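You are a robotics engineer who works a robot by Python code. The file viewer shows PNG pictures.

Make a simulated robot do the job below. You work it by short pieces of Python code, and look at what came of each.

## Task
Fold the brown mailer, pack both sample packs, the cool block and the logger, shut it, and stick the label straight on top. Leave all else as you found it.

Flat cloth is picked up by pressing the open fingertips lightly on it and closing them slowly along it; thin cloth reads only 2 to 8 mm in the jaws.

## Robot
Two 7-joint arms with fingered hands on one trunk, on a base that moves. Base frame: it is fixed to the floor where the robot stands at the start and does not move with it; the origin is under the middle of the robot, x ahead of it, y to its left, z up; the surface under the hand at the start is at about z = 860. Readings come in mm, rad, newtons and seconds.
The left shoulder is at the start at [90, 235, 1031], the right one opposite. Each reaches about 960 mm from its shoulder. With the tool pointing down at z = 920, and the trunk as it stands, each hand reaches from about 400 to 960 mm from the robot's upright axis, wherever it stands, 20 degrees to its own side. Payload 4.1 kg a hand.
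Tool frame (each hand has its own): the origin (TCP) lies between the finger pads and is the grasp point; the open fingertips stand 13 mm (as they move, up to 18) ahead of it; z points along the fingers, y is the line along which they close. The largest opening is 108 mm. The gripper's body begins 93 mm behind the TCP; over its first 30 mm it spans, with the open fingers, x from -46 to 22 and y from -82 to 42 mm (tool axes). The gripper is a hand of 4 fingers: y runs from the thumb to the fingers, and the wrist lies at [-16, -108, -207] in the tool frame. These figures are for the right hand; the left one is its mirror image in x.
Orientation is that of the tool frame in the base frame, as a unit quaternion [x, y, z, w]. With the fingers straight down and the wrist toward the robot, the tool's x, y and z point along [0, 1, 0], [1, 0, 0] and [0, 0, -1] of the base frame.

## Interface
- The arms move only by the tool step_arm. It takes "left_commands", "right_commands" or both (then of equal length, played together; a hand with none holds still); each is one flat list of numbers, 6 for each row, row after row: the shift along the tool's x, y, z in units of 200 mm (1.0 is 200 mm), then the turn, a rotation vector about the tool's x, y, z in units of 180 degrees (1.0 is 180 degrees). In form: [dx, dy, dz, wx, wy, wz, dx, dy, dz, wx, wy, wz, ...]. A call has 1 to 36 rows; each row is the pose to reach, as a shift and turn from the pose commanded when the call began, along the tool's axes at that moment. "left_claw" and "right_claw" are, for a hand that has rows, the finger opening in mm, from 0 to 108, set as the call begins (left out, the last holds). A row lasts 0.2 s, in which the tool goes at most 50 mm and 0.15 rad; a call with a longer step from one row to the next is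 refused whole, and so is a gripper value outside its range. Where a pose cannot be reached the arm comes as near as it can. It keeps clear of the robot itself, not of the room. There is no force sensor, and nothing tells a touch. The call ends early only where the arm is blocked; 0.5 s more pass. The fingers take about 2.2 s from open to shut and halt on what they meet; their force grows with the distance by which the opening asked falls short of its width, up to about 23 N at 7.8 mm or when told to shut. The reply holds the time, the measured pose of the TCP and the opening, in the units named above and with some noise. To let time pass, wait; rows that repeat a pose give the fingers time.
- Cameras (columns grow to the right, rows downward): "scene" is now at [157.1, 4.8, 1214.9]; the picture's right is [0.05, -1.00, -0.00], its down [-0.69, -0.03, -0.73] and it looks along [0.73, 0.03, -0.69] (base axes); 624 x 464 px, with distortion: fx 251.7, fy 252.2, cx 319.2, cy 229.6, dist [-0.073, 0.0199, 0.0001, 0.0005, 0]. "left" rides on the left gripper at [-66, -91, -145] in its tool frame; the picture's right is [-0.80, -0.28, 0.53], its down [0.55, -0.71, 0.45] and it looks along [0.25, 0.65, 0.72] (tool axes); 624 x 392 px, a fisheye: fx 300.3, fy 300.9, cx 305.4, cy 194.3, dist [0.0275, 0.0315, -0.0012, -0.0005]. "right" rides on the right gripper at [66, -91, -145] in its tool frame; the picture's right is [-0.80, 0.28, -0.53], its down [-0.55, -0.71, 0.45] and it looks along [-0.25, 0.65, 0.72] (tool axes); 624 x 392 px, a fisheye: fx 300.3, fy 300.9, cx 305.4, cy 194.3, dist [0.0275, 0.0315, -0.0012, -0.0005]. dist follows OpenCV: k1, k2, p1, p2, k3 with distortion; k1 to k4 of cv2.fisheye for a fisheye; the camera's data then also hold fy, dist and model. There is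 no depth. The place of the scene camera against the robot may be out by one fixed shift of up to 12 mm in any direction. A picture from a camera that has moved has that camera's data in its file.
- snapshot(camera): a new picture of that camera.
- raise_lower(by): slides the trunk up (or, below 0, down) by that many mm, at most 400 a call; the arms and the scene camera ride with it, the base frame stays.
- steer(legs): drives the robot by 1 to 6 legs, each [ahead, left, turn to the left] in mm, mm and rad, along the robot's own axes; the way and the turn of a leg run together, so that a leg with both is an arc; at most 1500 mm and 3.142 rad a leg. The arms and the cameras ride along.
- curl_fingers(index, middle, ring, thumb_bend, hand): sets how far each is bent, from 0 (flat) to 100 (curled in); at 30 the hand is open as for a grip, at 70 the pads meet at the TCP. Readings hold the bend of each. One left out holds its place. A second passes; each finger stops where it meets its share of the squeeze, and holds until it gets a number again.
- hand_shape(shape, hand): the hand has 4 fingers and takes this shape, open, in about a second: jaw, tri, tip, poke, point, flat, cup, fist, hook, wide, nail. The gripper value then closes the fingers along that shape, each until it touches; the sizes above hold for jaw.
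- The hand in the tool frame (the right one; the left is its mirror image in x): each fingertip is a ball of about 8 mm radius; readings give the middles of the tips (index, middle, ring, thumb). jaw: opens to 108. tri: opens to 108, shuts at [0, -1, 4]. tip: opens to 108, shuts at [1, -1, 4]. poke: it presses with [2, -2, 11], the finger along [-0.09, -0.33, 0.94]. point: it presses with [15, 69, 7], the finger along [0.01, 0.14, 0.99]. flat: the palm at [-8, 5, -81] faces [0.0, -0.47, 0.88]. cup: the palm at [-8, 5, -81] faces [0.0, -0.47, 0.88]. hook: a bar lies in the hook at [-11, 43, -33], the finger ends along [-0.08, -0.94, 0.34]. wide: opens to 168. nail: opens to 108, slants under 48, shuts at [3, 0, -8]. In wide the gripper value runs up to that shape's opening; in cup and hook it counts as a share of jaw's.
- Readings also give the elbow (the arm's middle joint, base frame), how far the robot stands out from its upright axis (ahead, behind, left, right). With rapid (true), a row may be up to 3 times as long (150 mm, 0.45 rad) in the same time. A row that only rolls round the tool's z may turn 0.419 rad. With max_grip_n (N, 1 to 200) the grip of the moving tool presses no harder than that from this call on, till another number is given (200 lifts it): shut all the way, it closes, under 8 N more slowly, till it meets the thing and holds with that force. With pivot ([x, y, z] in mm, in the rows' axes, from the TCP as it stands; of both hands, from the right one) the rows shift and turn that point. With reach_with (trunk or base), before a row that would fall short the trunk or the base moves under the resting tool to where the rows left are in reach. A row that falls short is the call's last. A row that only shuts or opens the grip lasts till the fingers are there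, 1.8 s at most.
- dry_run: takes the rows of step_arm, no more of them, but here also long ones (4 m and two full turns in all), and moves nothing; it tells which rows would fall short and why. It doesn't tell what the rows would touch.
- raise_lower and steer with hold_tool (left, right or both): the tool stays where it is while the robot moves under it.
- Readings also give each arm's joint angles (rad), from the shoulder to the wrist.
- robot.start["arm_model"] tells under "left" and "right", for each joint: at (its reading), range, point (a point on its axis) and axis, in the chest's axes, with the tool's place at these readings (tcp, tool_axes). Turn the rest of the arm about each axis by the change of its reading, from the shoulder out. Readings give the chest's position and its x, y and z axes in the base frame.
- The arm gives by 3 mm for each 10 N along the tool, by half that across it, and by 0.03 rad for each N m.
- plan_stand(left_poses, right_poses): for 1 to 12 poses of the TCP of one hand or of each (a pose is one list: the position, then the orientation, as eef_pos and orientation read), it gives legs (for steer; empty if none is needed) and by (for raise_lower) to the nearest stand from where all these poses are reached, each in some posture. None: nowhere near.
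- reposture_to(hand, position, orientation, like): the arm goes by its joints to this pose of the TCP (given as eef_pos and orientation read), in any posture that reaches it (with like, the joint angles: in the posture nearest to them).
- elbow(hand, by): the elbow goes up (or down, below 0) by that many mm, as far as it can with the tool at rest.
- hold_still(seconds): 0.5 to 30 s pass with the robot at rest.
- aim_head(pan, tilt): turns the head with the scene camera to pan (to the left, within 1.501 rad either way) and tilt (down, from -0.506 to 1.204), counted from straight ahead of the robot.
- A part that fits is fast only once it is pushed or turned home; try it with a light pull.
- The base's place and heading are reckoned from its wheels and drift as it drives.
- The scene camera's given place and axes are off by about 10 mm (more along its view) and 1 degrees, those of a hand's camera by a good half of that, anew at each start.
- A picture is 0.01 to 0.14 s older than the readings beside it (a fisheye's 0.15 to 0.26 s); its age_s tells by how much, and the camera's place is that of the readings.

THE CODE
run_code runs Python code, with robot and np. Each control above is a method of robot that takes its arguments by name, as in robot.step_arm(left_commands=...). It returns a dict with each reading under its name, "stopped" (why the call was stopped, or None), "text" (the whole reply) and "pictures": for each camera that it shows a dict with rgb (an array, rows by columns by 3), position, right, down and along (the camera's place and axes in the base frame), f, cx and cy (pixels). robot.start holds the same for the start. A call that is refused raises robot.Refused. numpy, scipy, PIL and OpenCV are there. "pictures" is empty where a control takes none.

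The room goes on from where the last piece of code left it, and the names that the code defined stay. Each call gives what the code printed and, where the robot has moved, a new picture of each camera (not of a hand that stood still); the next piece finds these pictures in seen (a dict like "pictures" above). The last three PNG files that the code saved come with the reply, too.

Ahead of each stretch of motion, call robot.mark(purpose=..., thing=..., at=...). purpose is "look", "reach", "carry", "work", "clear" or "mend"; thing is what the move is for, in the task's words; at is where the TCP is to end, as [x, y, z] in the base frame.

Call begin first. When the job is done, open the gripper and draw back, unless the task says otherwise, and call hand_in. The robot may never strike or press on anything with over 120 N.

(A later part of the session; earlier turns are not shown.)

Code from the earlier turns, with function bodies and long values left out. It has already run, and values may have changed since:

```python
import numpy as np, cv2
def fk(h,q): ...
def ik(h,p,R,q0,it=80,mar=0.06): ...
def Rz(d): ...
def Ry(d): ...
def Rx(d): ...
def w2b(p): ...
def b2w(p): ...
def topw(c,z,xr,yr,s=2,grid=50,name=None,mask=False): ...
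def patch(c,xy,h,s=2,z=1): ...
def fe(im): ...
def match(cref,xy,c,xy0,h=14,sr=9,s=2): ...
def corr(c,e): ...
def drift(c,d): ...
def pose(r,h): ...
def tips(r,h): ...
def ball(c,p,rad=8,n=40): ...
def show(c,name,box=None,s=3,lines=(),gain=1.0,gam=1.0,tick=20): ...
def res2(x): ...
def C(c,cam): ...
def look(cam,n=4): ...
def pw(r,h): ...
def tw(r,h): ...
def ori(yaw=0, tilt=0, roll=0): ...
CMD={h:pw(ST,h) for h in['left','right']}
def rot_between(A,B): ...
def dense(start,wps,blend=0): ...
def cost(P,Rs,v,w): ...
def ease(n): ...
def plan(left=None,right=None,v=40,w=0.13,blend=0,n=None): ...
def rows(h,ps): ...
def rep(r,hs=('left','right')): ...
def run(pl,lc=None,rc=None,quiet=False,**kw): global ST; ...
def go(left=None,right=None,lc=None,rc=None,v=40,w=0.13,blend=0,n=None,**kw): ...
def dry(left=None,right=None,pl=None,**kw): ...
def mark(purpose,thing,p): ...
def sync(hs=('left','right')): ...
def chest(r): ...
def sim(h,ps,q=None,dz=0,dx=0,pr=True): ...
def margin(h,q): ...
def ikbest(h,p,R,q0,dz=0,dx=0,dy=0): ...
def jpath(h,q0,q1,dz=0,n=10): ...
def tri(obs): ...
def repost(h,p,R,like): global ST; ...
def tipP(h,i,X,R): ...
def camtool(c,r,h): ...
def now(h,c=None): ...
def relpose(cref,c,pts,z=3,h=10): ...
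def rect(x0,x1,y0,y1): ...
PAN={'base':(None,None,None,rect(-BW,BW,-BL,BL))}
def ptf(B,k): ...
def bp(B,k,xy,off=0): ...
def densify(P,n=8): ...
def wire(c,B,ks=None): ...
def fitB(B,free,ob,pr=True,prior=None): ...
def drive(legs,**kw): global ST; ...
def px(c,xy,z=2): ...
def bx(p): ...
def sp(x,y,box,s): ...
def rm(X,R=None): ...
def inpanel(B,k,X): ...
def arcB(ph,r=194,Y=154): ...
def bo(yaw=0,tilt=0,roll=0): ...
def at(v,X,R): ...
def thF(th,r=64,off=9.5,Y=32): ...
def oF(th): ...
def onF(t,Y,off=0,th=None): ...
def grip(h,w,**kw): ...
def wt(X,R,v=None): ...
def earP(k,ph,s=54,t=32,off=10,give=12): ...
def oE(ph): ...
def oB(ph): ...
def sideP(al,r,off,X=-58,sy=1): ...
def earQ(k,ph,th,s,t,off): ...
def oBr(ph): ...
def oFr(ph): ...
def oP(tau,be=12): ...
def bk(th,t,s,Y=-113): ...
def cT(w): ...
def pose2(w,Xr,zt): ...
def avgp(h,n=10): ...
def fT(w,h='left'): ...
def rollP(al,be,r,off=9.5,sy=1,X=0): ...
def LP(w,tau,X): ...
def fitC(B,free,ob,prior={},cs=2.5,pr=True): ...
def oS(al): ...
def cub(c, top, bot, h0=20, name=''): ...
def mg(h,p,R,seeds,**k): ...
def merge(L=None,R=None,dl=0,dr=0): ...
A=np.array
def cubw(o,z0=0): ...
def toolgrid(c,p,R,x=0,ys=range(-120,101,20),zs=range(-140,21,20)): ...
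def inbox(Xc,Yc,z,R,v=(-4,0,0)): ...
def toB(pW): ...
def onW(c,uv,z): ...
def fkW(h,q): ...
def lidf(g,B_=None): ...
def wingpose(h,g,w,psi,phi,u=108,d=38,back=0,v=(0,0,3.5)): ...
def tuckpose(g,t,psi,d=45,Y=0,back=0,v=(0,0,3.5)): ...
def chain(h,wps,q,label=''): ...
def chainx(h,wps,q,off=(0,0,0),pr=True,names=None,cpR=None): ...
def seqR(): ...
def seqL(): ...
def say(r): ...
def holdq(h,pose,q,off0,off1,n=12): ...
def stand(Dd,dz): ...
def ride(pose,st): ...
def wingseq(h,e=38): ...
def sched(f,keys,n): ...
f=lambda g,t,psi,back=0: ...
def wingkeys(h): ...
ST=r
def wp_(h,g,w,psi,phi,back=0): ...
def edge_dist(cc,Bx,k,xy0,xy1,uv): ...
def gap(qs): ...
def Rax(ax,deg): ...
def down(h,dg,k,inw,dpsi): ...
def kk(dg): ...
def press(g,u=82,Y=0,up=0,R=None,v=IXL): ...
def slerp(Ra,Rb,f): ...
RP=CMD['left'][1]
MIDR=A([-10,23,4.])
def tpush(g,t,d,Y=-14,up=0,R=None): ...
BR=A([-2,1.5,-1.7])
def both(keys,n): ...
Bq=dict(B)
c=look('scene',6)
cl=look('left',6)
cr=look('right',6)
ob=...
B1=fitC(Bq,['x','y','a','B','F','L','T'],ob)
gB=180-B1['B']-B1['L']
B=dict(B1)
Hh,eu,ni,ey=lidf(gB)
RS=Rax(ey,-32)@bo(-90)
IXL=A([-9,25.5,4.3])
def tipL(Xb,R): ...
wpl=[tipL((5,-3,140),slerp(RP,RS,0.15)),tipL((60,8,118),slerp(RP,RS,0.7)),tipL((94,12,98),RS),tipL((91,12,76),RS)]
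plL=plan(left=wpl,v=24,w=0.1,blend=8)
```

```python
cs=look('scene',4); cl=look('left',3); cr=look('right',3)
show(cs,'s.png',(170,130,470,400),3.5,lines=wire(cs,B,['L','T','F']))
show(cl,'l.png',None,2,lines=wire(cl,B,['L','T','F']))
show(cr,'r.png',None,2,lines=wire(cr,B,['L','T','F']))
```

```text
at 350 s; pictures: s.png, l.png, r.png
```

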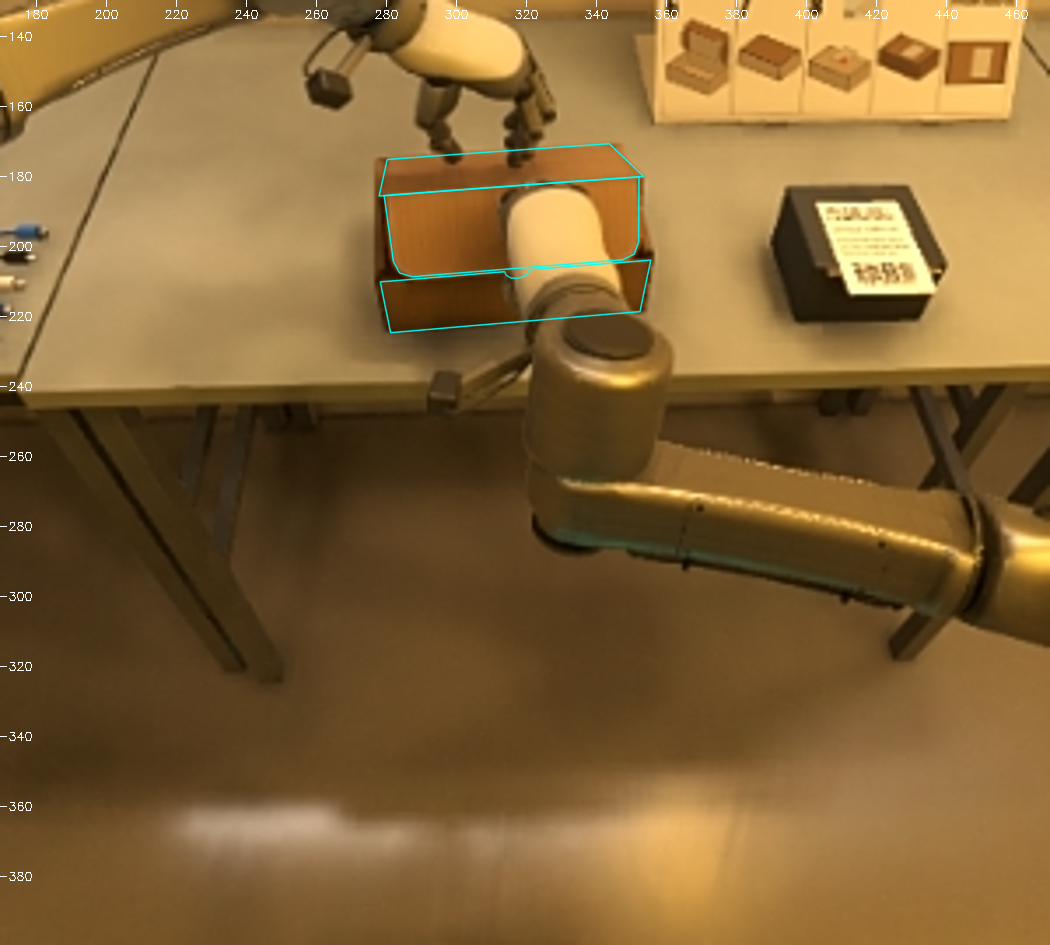

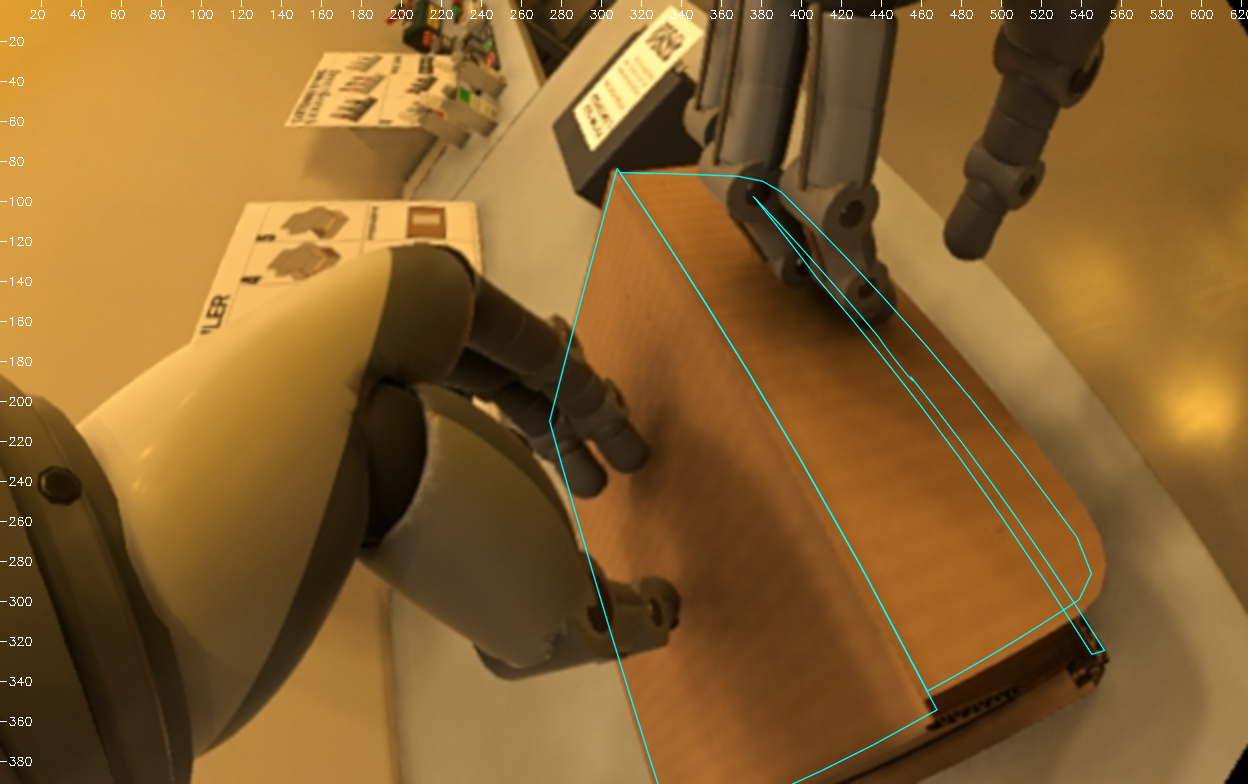

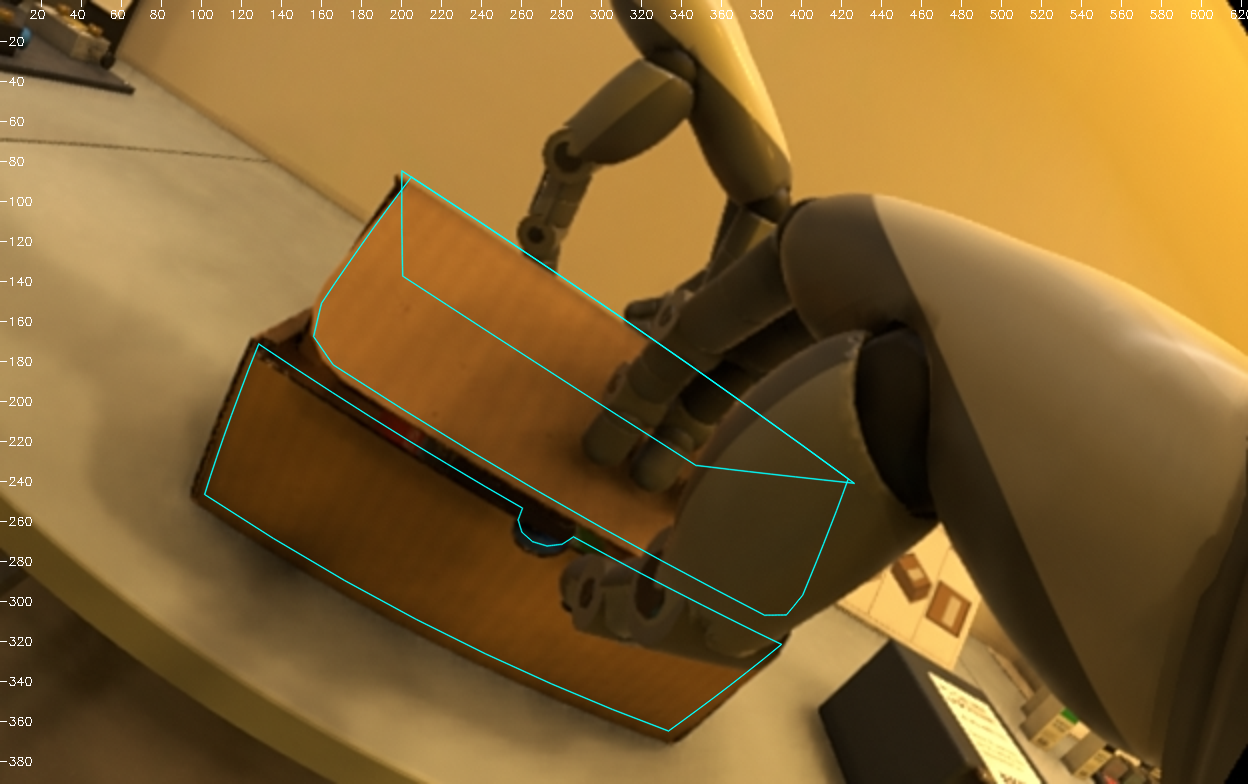

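```python
mark('work','mailer (steady it behind the hinge)',plL['left'][-1][0])
r=run(plL); say(r)
cs=look('scene',4); cl=look('left',3); cr=look('right',3)
show(cs,'s.png',(230,110,410,260),6,lines=wire(cs,B,['L','T','F']))
show(cl,'l.png',None,2,lines=wire(cl,B,['L','T','F','B']))
show(cr,'r.png',None,2,lines=wire(cr,B,['L','T','F']))
```

```text
t 351.9 rows 7
left tcp [ 31.8 -11.3  85.5] err [ 0.7 -0.4  1.1] [-0.1 -0.3 -0. ] w 36.0 q [ 1.19  0.44 -1.14  0.61 -1.22  0.66  1.52] elb [-369.  242.  318.]
   tips [[29.1, -37.9, 76.5], [45.0, -36.5, 87.7], [56.9, -35.8, 100.3], [33.0, 15.2, 83.4]]
at 352 s; pictures: scene, left, s.png, l.png, r.png
```

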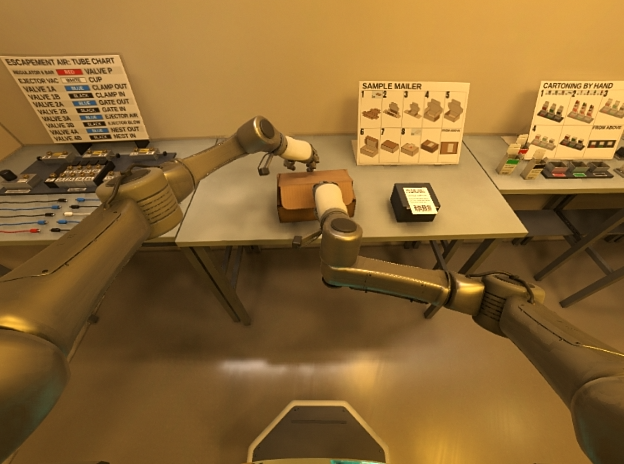

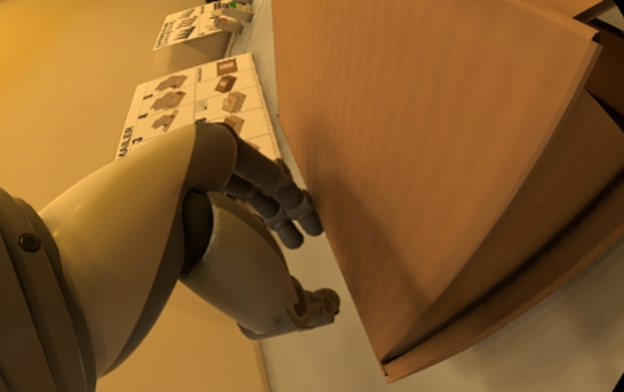

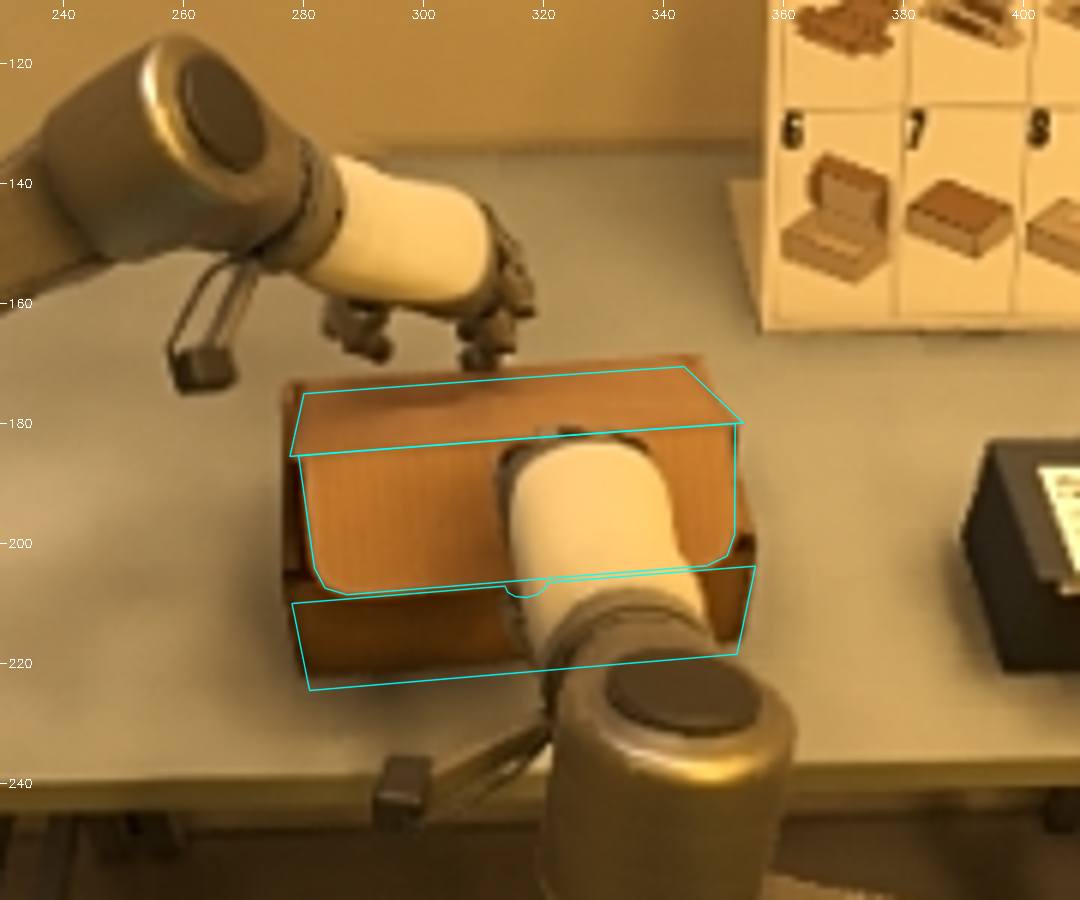

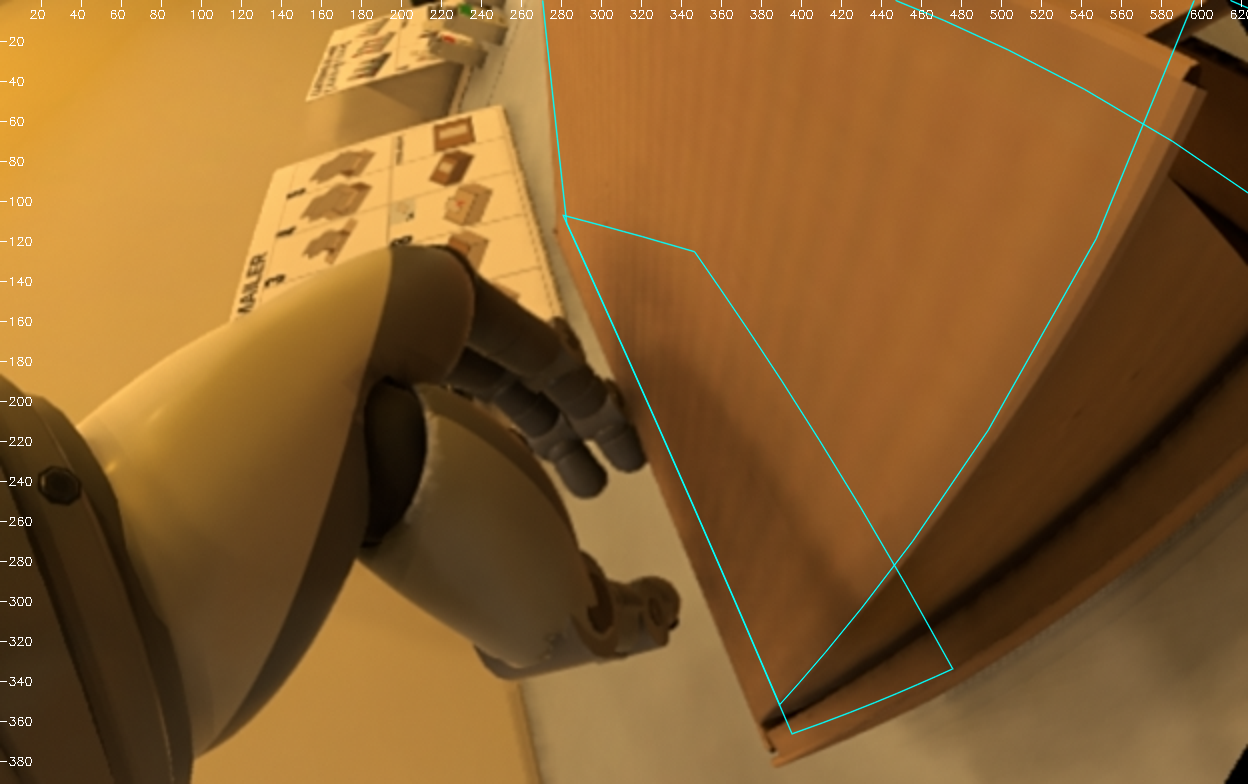

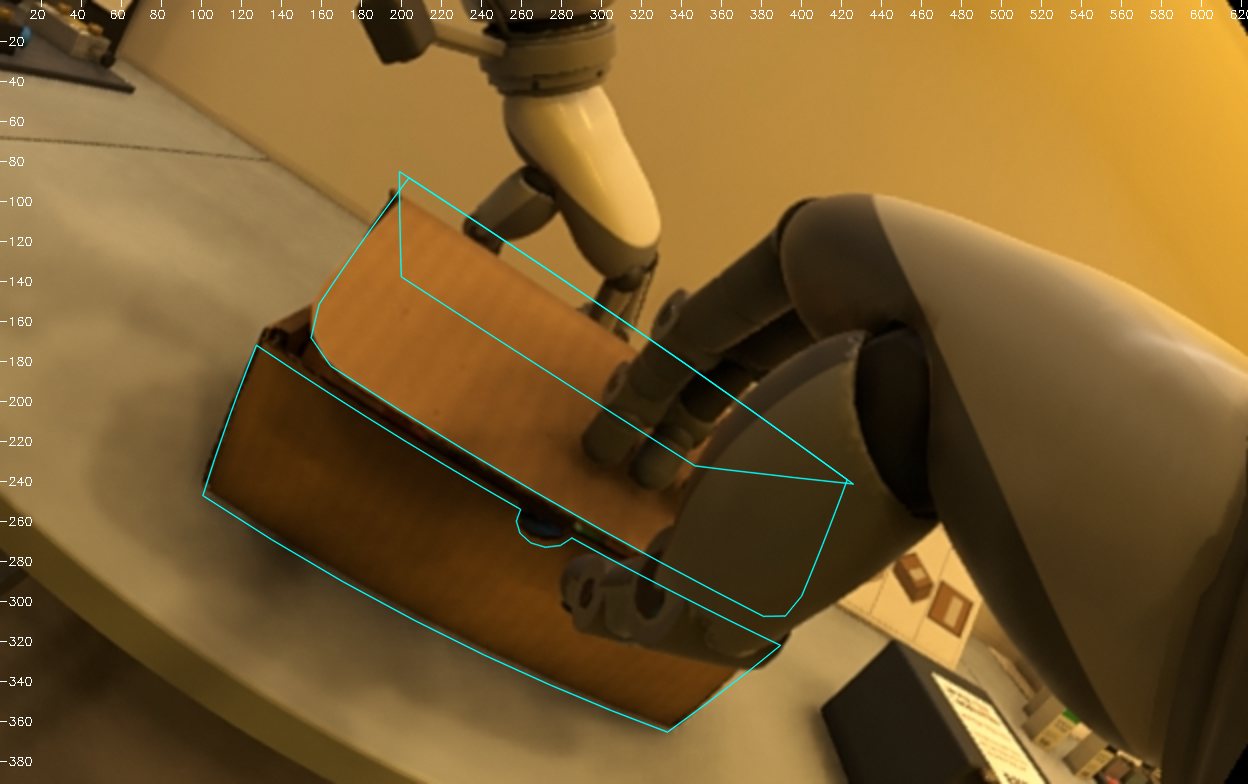

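```python
show(cr,'r.png',(85,70,325,300),5,gam=0.7,tick=10)
show(cl,'l.png',(360,0,624,392),3,gam=0.7,tick=20)
show(cs,'s.png',(265,160,370,230),10,gam=0.7,tick=10)
```

```text
at 352 s; pictures: r.png, l.png, s.png
```

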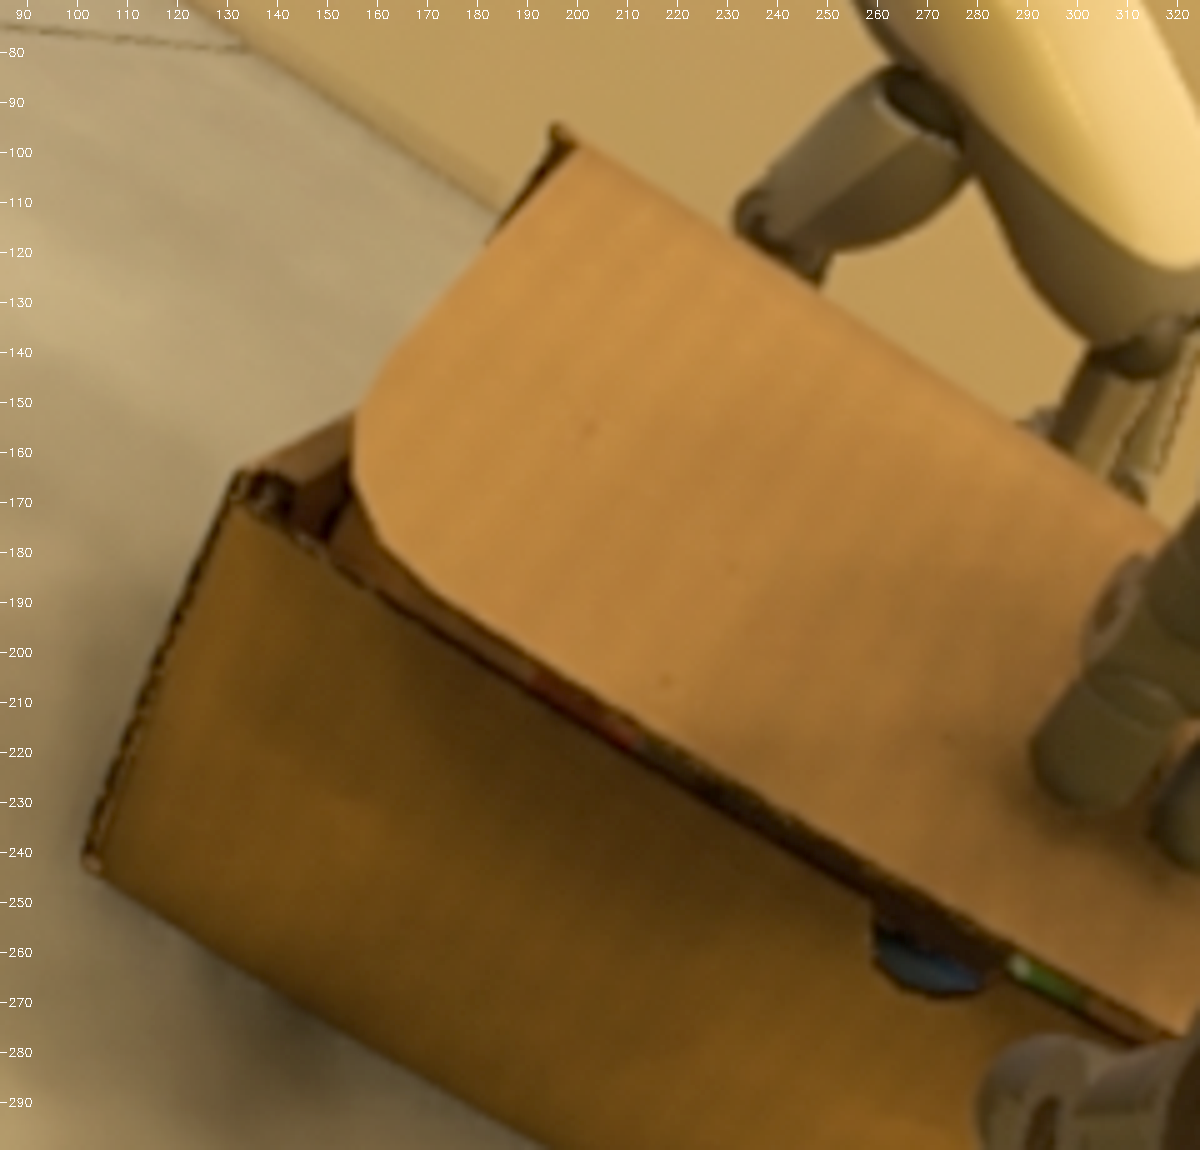

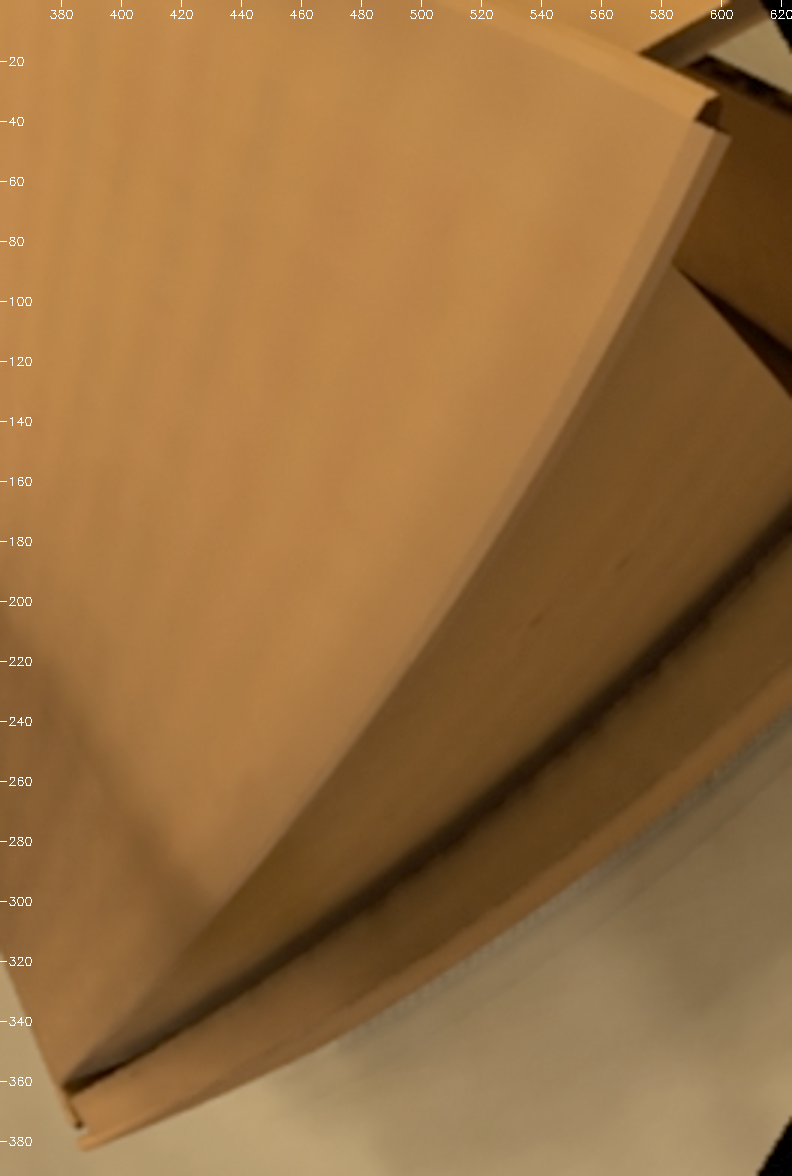

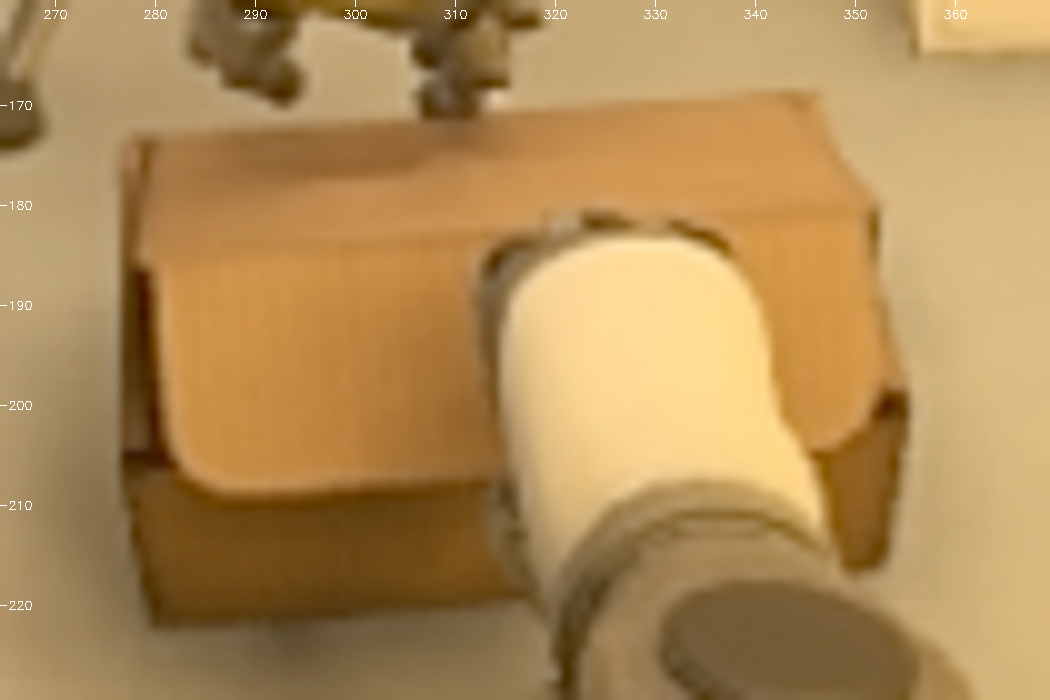

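```python
print({k:np.round(PAN[k][3],0).tolist() for k in ['T','L','F']})
ob=[(cr,'L',(303,107),(196,95)),(cr,'T',(370,87),(170,187)),(cr,'T',(356,101),(155.5,162)),(cr,'F',(-152.5,114.7),(132,169)),(cr,'F',(-142,0),(271,268)),(cr,'base',(-79,119),(102,243)),
    (cl,'L',(154,107),(381,362)),(cl,'L',(303,107),(596,38)),(cl,'L',(154,-107),(278,118)),
    (cs,'L',(303,107),(278.7,185.5)),(cs,'L',(303,-107),(352.3,180)),(cs,'L',(154,107),(279.5,173.3)),(cs,'L',(154,-107),(344.5,168.8)),(cs,'base',(-79,119),(279.5,222)),(cs,'base',(-79,-119),(353,216.3)),(cs,'T',(370,87),(287,209))]
Bn=fitC(B,['x','y','a','L','T','B'],ob,prior={'B':2})
print('gamma',180-Bn['B']-Bn['L'])
Bo=B;B=Bn
for nm,k,xy in [('tuck tip','T',(370,0)),('front top','F',(-152.5,50)),('hinge','L',(154,0)),('lid front','L',(303,0))]: print(nm,toB(bp(B,k,xy)).round(1))
print('L idx',toB(tw(ST,'left')[0]) if False else '')
rep(ST,['left','right'])
show(cs,'s.png',(265,160,370,230),10,lines=wire(cs,B,['L','T','F']))
show(cr,'r.png',None,2,lines=wire(cr,B,['L','T','F']))
show(cl,'l.png',None,2,lines=wire(cl,B,['L','T','F']))
```

```text
{'T': [[303, -103], [303, 103], [356, 101], [366, 97], [370, 87], [370, -87], [366, -97], [356, -101]], 'L': [[154, -107], [303, -107], [303, 107], [154, 107]], 'F': [[-77.0, -115.0], [-77.0, 115.0], [-152.0, 115.0], [-152.0, 10.0], [-147.0, 9.0], [-143.0, 5.0], [-142.0, 0.0], [-143.0, -5.0], [-147.0, -9.0], [-152.0, -10.0], [-152.0, -115.0]]}
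{'x': -52.9, 'y': -55.1, 'a': 4.7, 'L': 64.1, 'T': 74.5, 'B': 92.3} z 1.8 cam [('right', array([ 3.6,  1.5, -1. ])), ('left', array([-1.7, -0.7, -0.2])), ('scene', array([-1.1, -0.7, -1.1]))] res [ 1.  -0.4 -6.2  3.2  2.2 -2.6  1.9  1.6 -2.8 -1.  -1.5  0.2 -3.  -1.7  0.3 -0.   0.7  3.9 -0.6  0.4  0.4  0.1  0.4 -0.1 -1.7 -0.3  0.2  0.7  0.1 -0.1  0.5 -0.1]
gamma 23.59761602880073
tuck tip [-104.9   -0.    86.4]
front top [-86.1  50.   76.7]
hinge [73.9  0.  78.7]
lid front [-62.6  -0.  138.4]
L idx 
left tcp [ 31.8 -11.3  85.5] err [ 0.7 -0.4  1.1] [-0.1 -0.3 -0. ] w 36.0 q [ 1.19  0.44 -1.14  0.61 -1.22  0.66  1.52] elb [-369.  242.  318.]
   tips [[29.1, -37.9, 76.5], [45.0, -36.5, 87.7], [56.9, -35.8, 100.3], [33.0, 15.2, 83.4]]
right tcp [-174.2  -68.9  107.9] err [-0.4 -2.1  2. ] [ 0.5  0.  -0.3] w 31.0 q [ 0.7   0.46 -1.18  1.84 -0.42 -1.28  1.44] elb [-511. -405.  164.]
   tips [[-155.0, -58.3, 117.3], [-152.6, -77.2, 117.5], [-154.2, -95.6, 121.9], [-192.0, -70.8, 92.0]]
at 352 s; pictures: s.png, r.png, l.png
```

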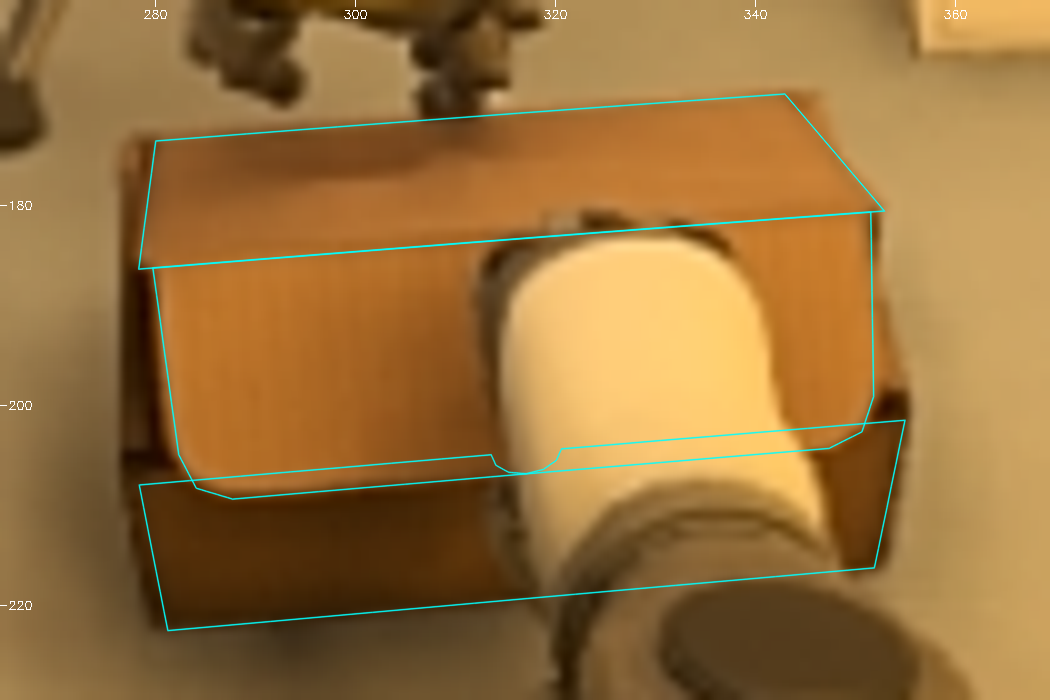

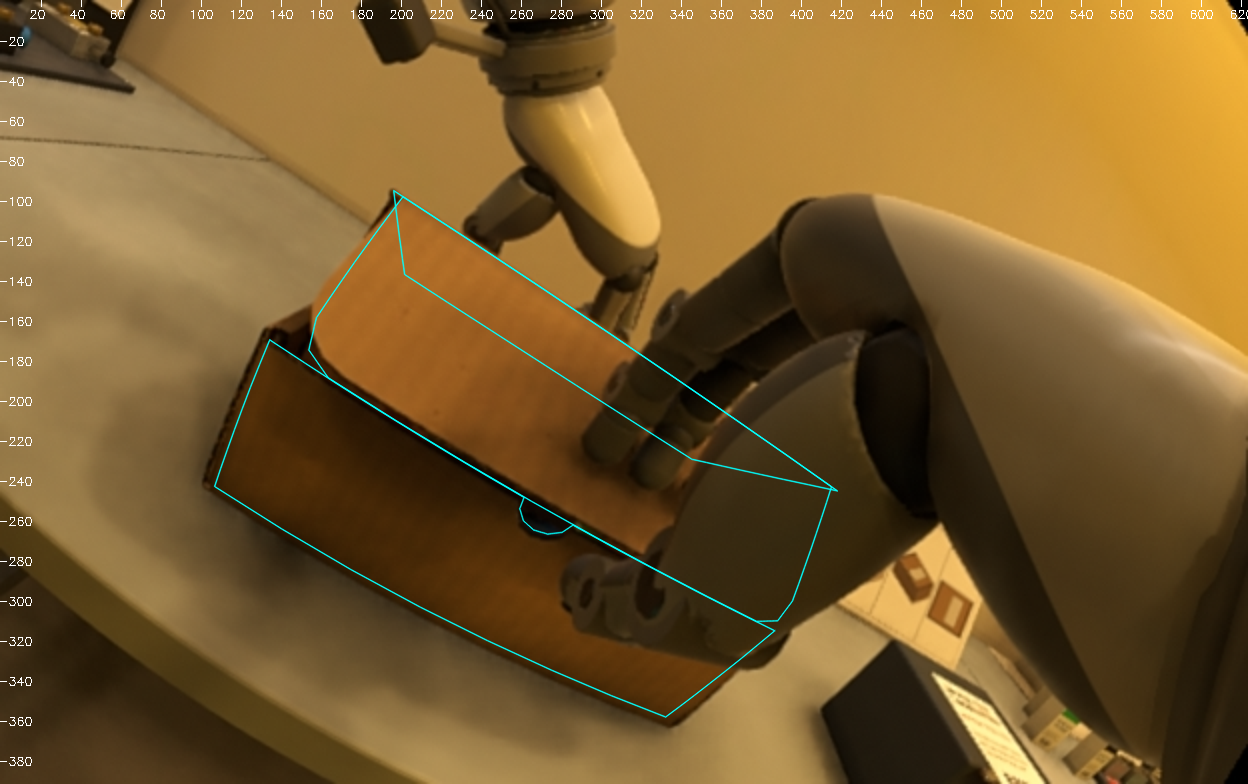

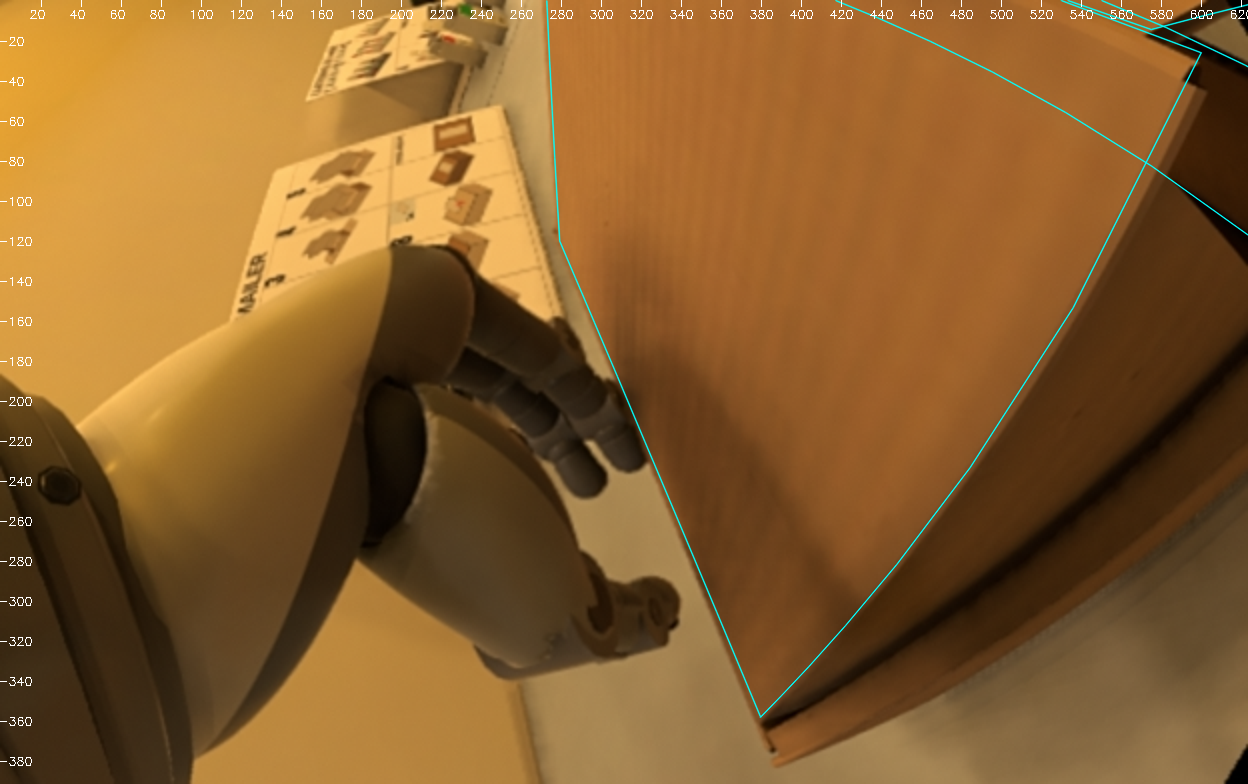

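```python
RT=bo(0,35)
def tipR(Xb,R=None):
    R=RT if R is None else R
    return bx(Xb)-R@MIDR+BR,R
print(toB(CMD['right'][0]+CMD['right'][1]@MIDR-BR).round(1))
keys=[(-100,-12,116.5),(-94,-11,115.5),(-85,-10,116),(-76,-9,116)]
pl={'right':sched(lambda x,y,z:tipR((x,y,z)),keys,6)}
mark('work','mailer tuck flap',pl['right'][-1][0])
r=run(pl); say(r)
cs=look('scene',4); cl=look('left',3); cr=look('right',3)
Bt=dict(B,L=180-B['B']-28,T=102)
show(cs,'s.png',(265,160,370,230),10,lines=wire(cs,Bt,['L','T','F']))
show(cr,'r.png',None,2,lines=wire(cr,Bt,['L','T','F']),gam=0.7)
show(cl,'l.png',None,2,lines=wire(cl,Bt,['L','T','F']),gam=0.7)
```

```text
[-98.5 -13.4 117.5]
t 353.6 rows 6
right tcp [-152.3  -62.   108.7] err [-0.5 -1.4  4.3] [ 0.4 -0.1 -0.3] w 31.7 q [ 0.73  0.45 -1.16  1.78 -0.4  -1.23  1.44] elb [-501. -398.  166.]
   tips [[-133.2, -51.3, 118.1], [-131.8, -70.2, 118.1], [-132.1, -88.6, 122.8], [-170.1, -64.1, 92.7]]
at 354 s; pictures: scene, right, s.png, r.png, l.png
```

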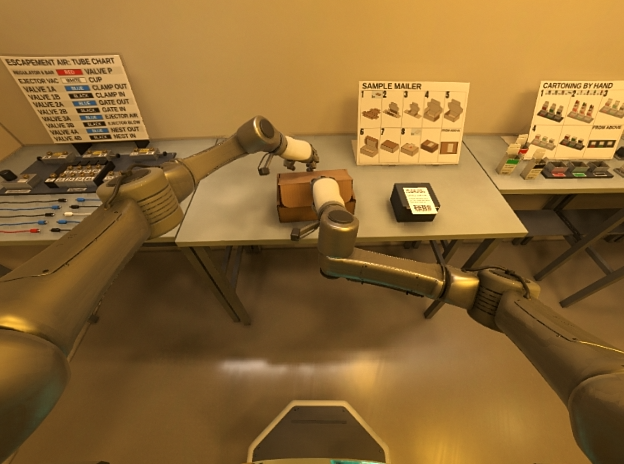

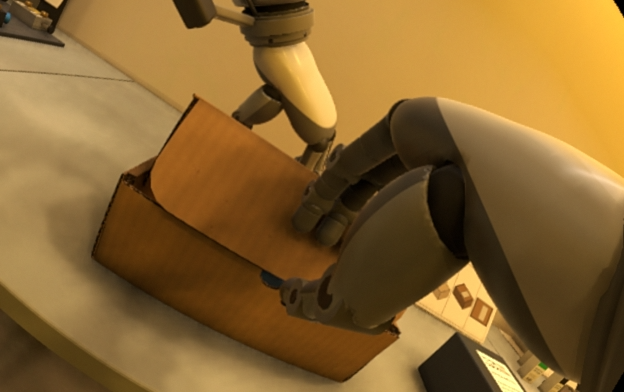

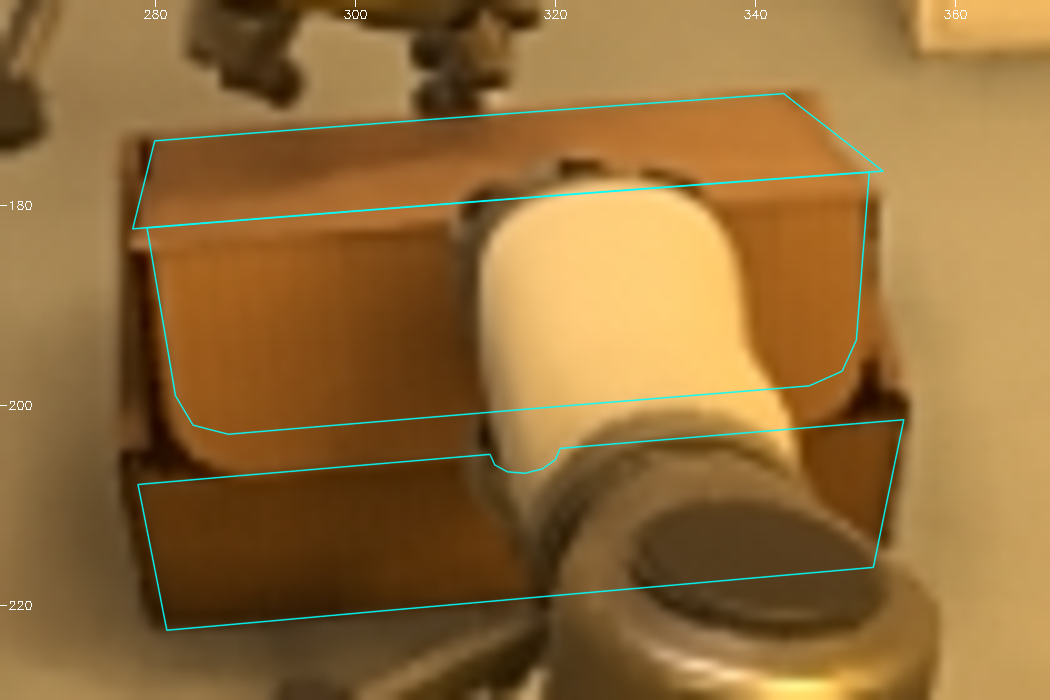

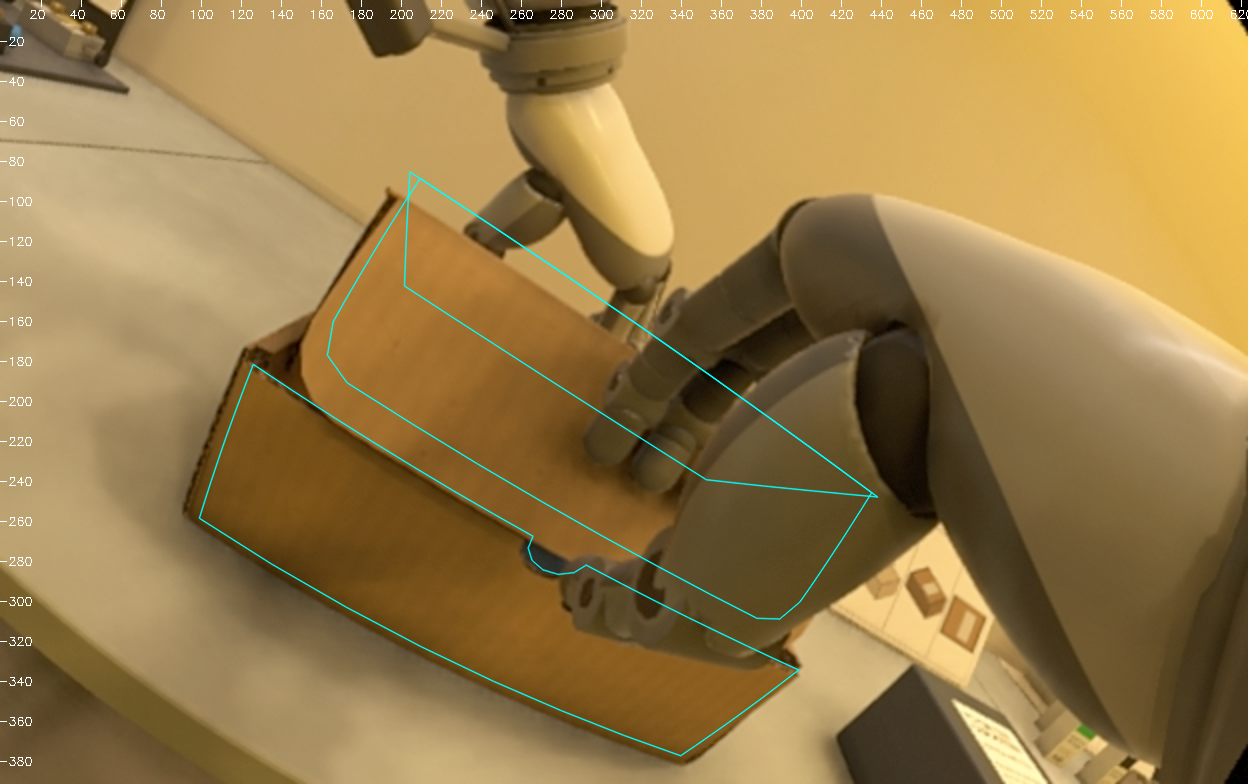

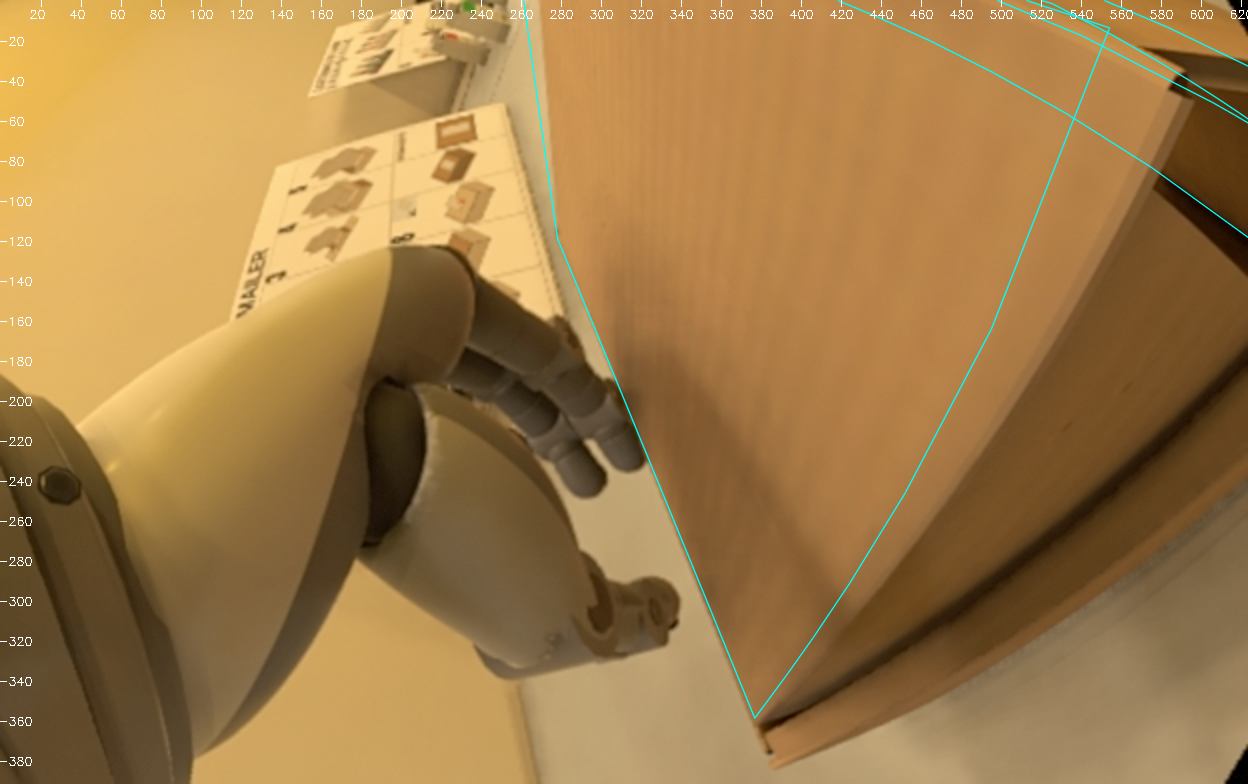

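```python
cr=look('right',8); cs=look('scene',8)
show(cr,'r.png',(105,150,305,310),6,gam=0.6,tick=10)
show(cr,'r2.png',(330,270,430,390),7,gam=0.6,tick=10)
show(cs,'s.png',(265,160,370,230),10,gam=0.6,tick=10)
```

```text
at 354 s; pictures: r.png, r2.png, s.png
```

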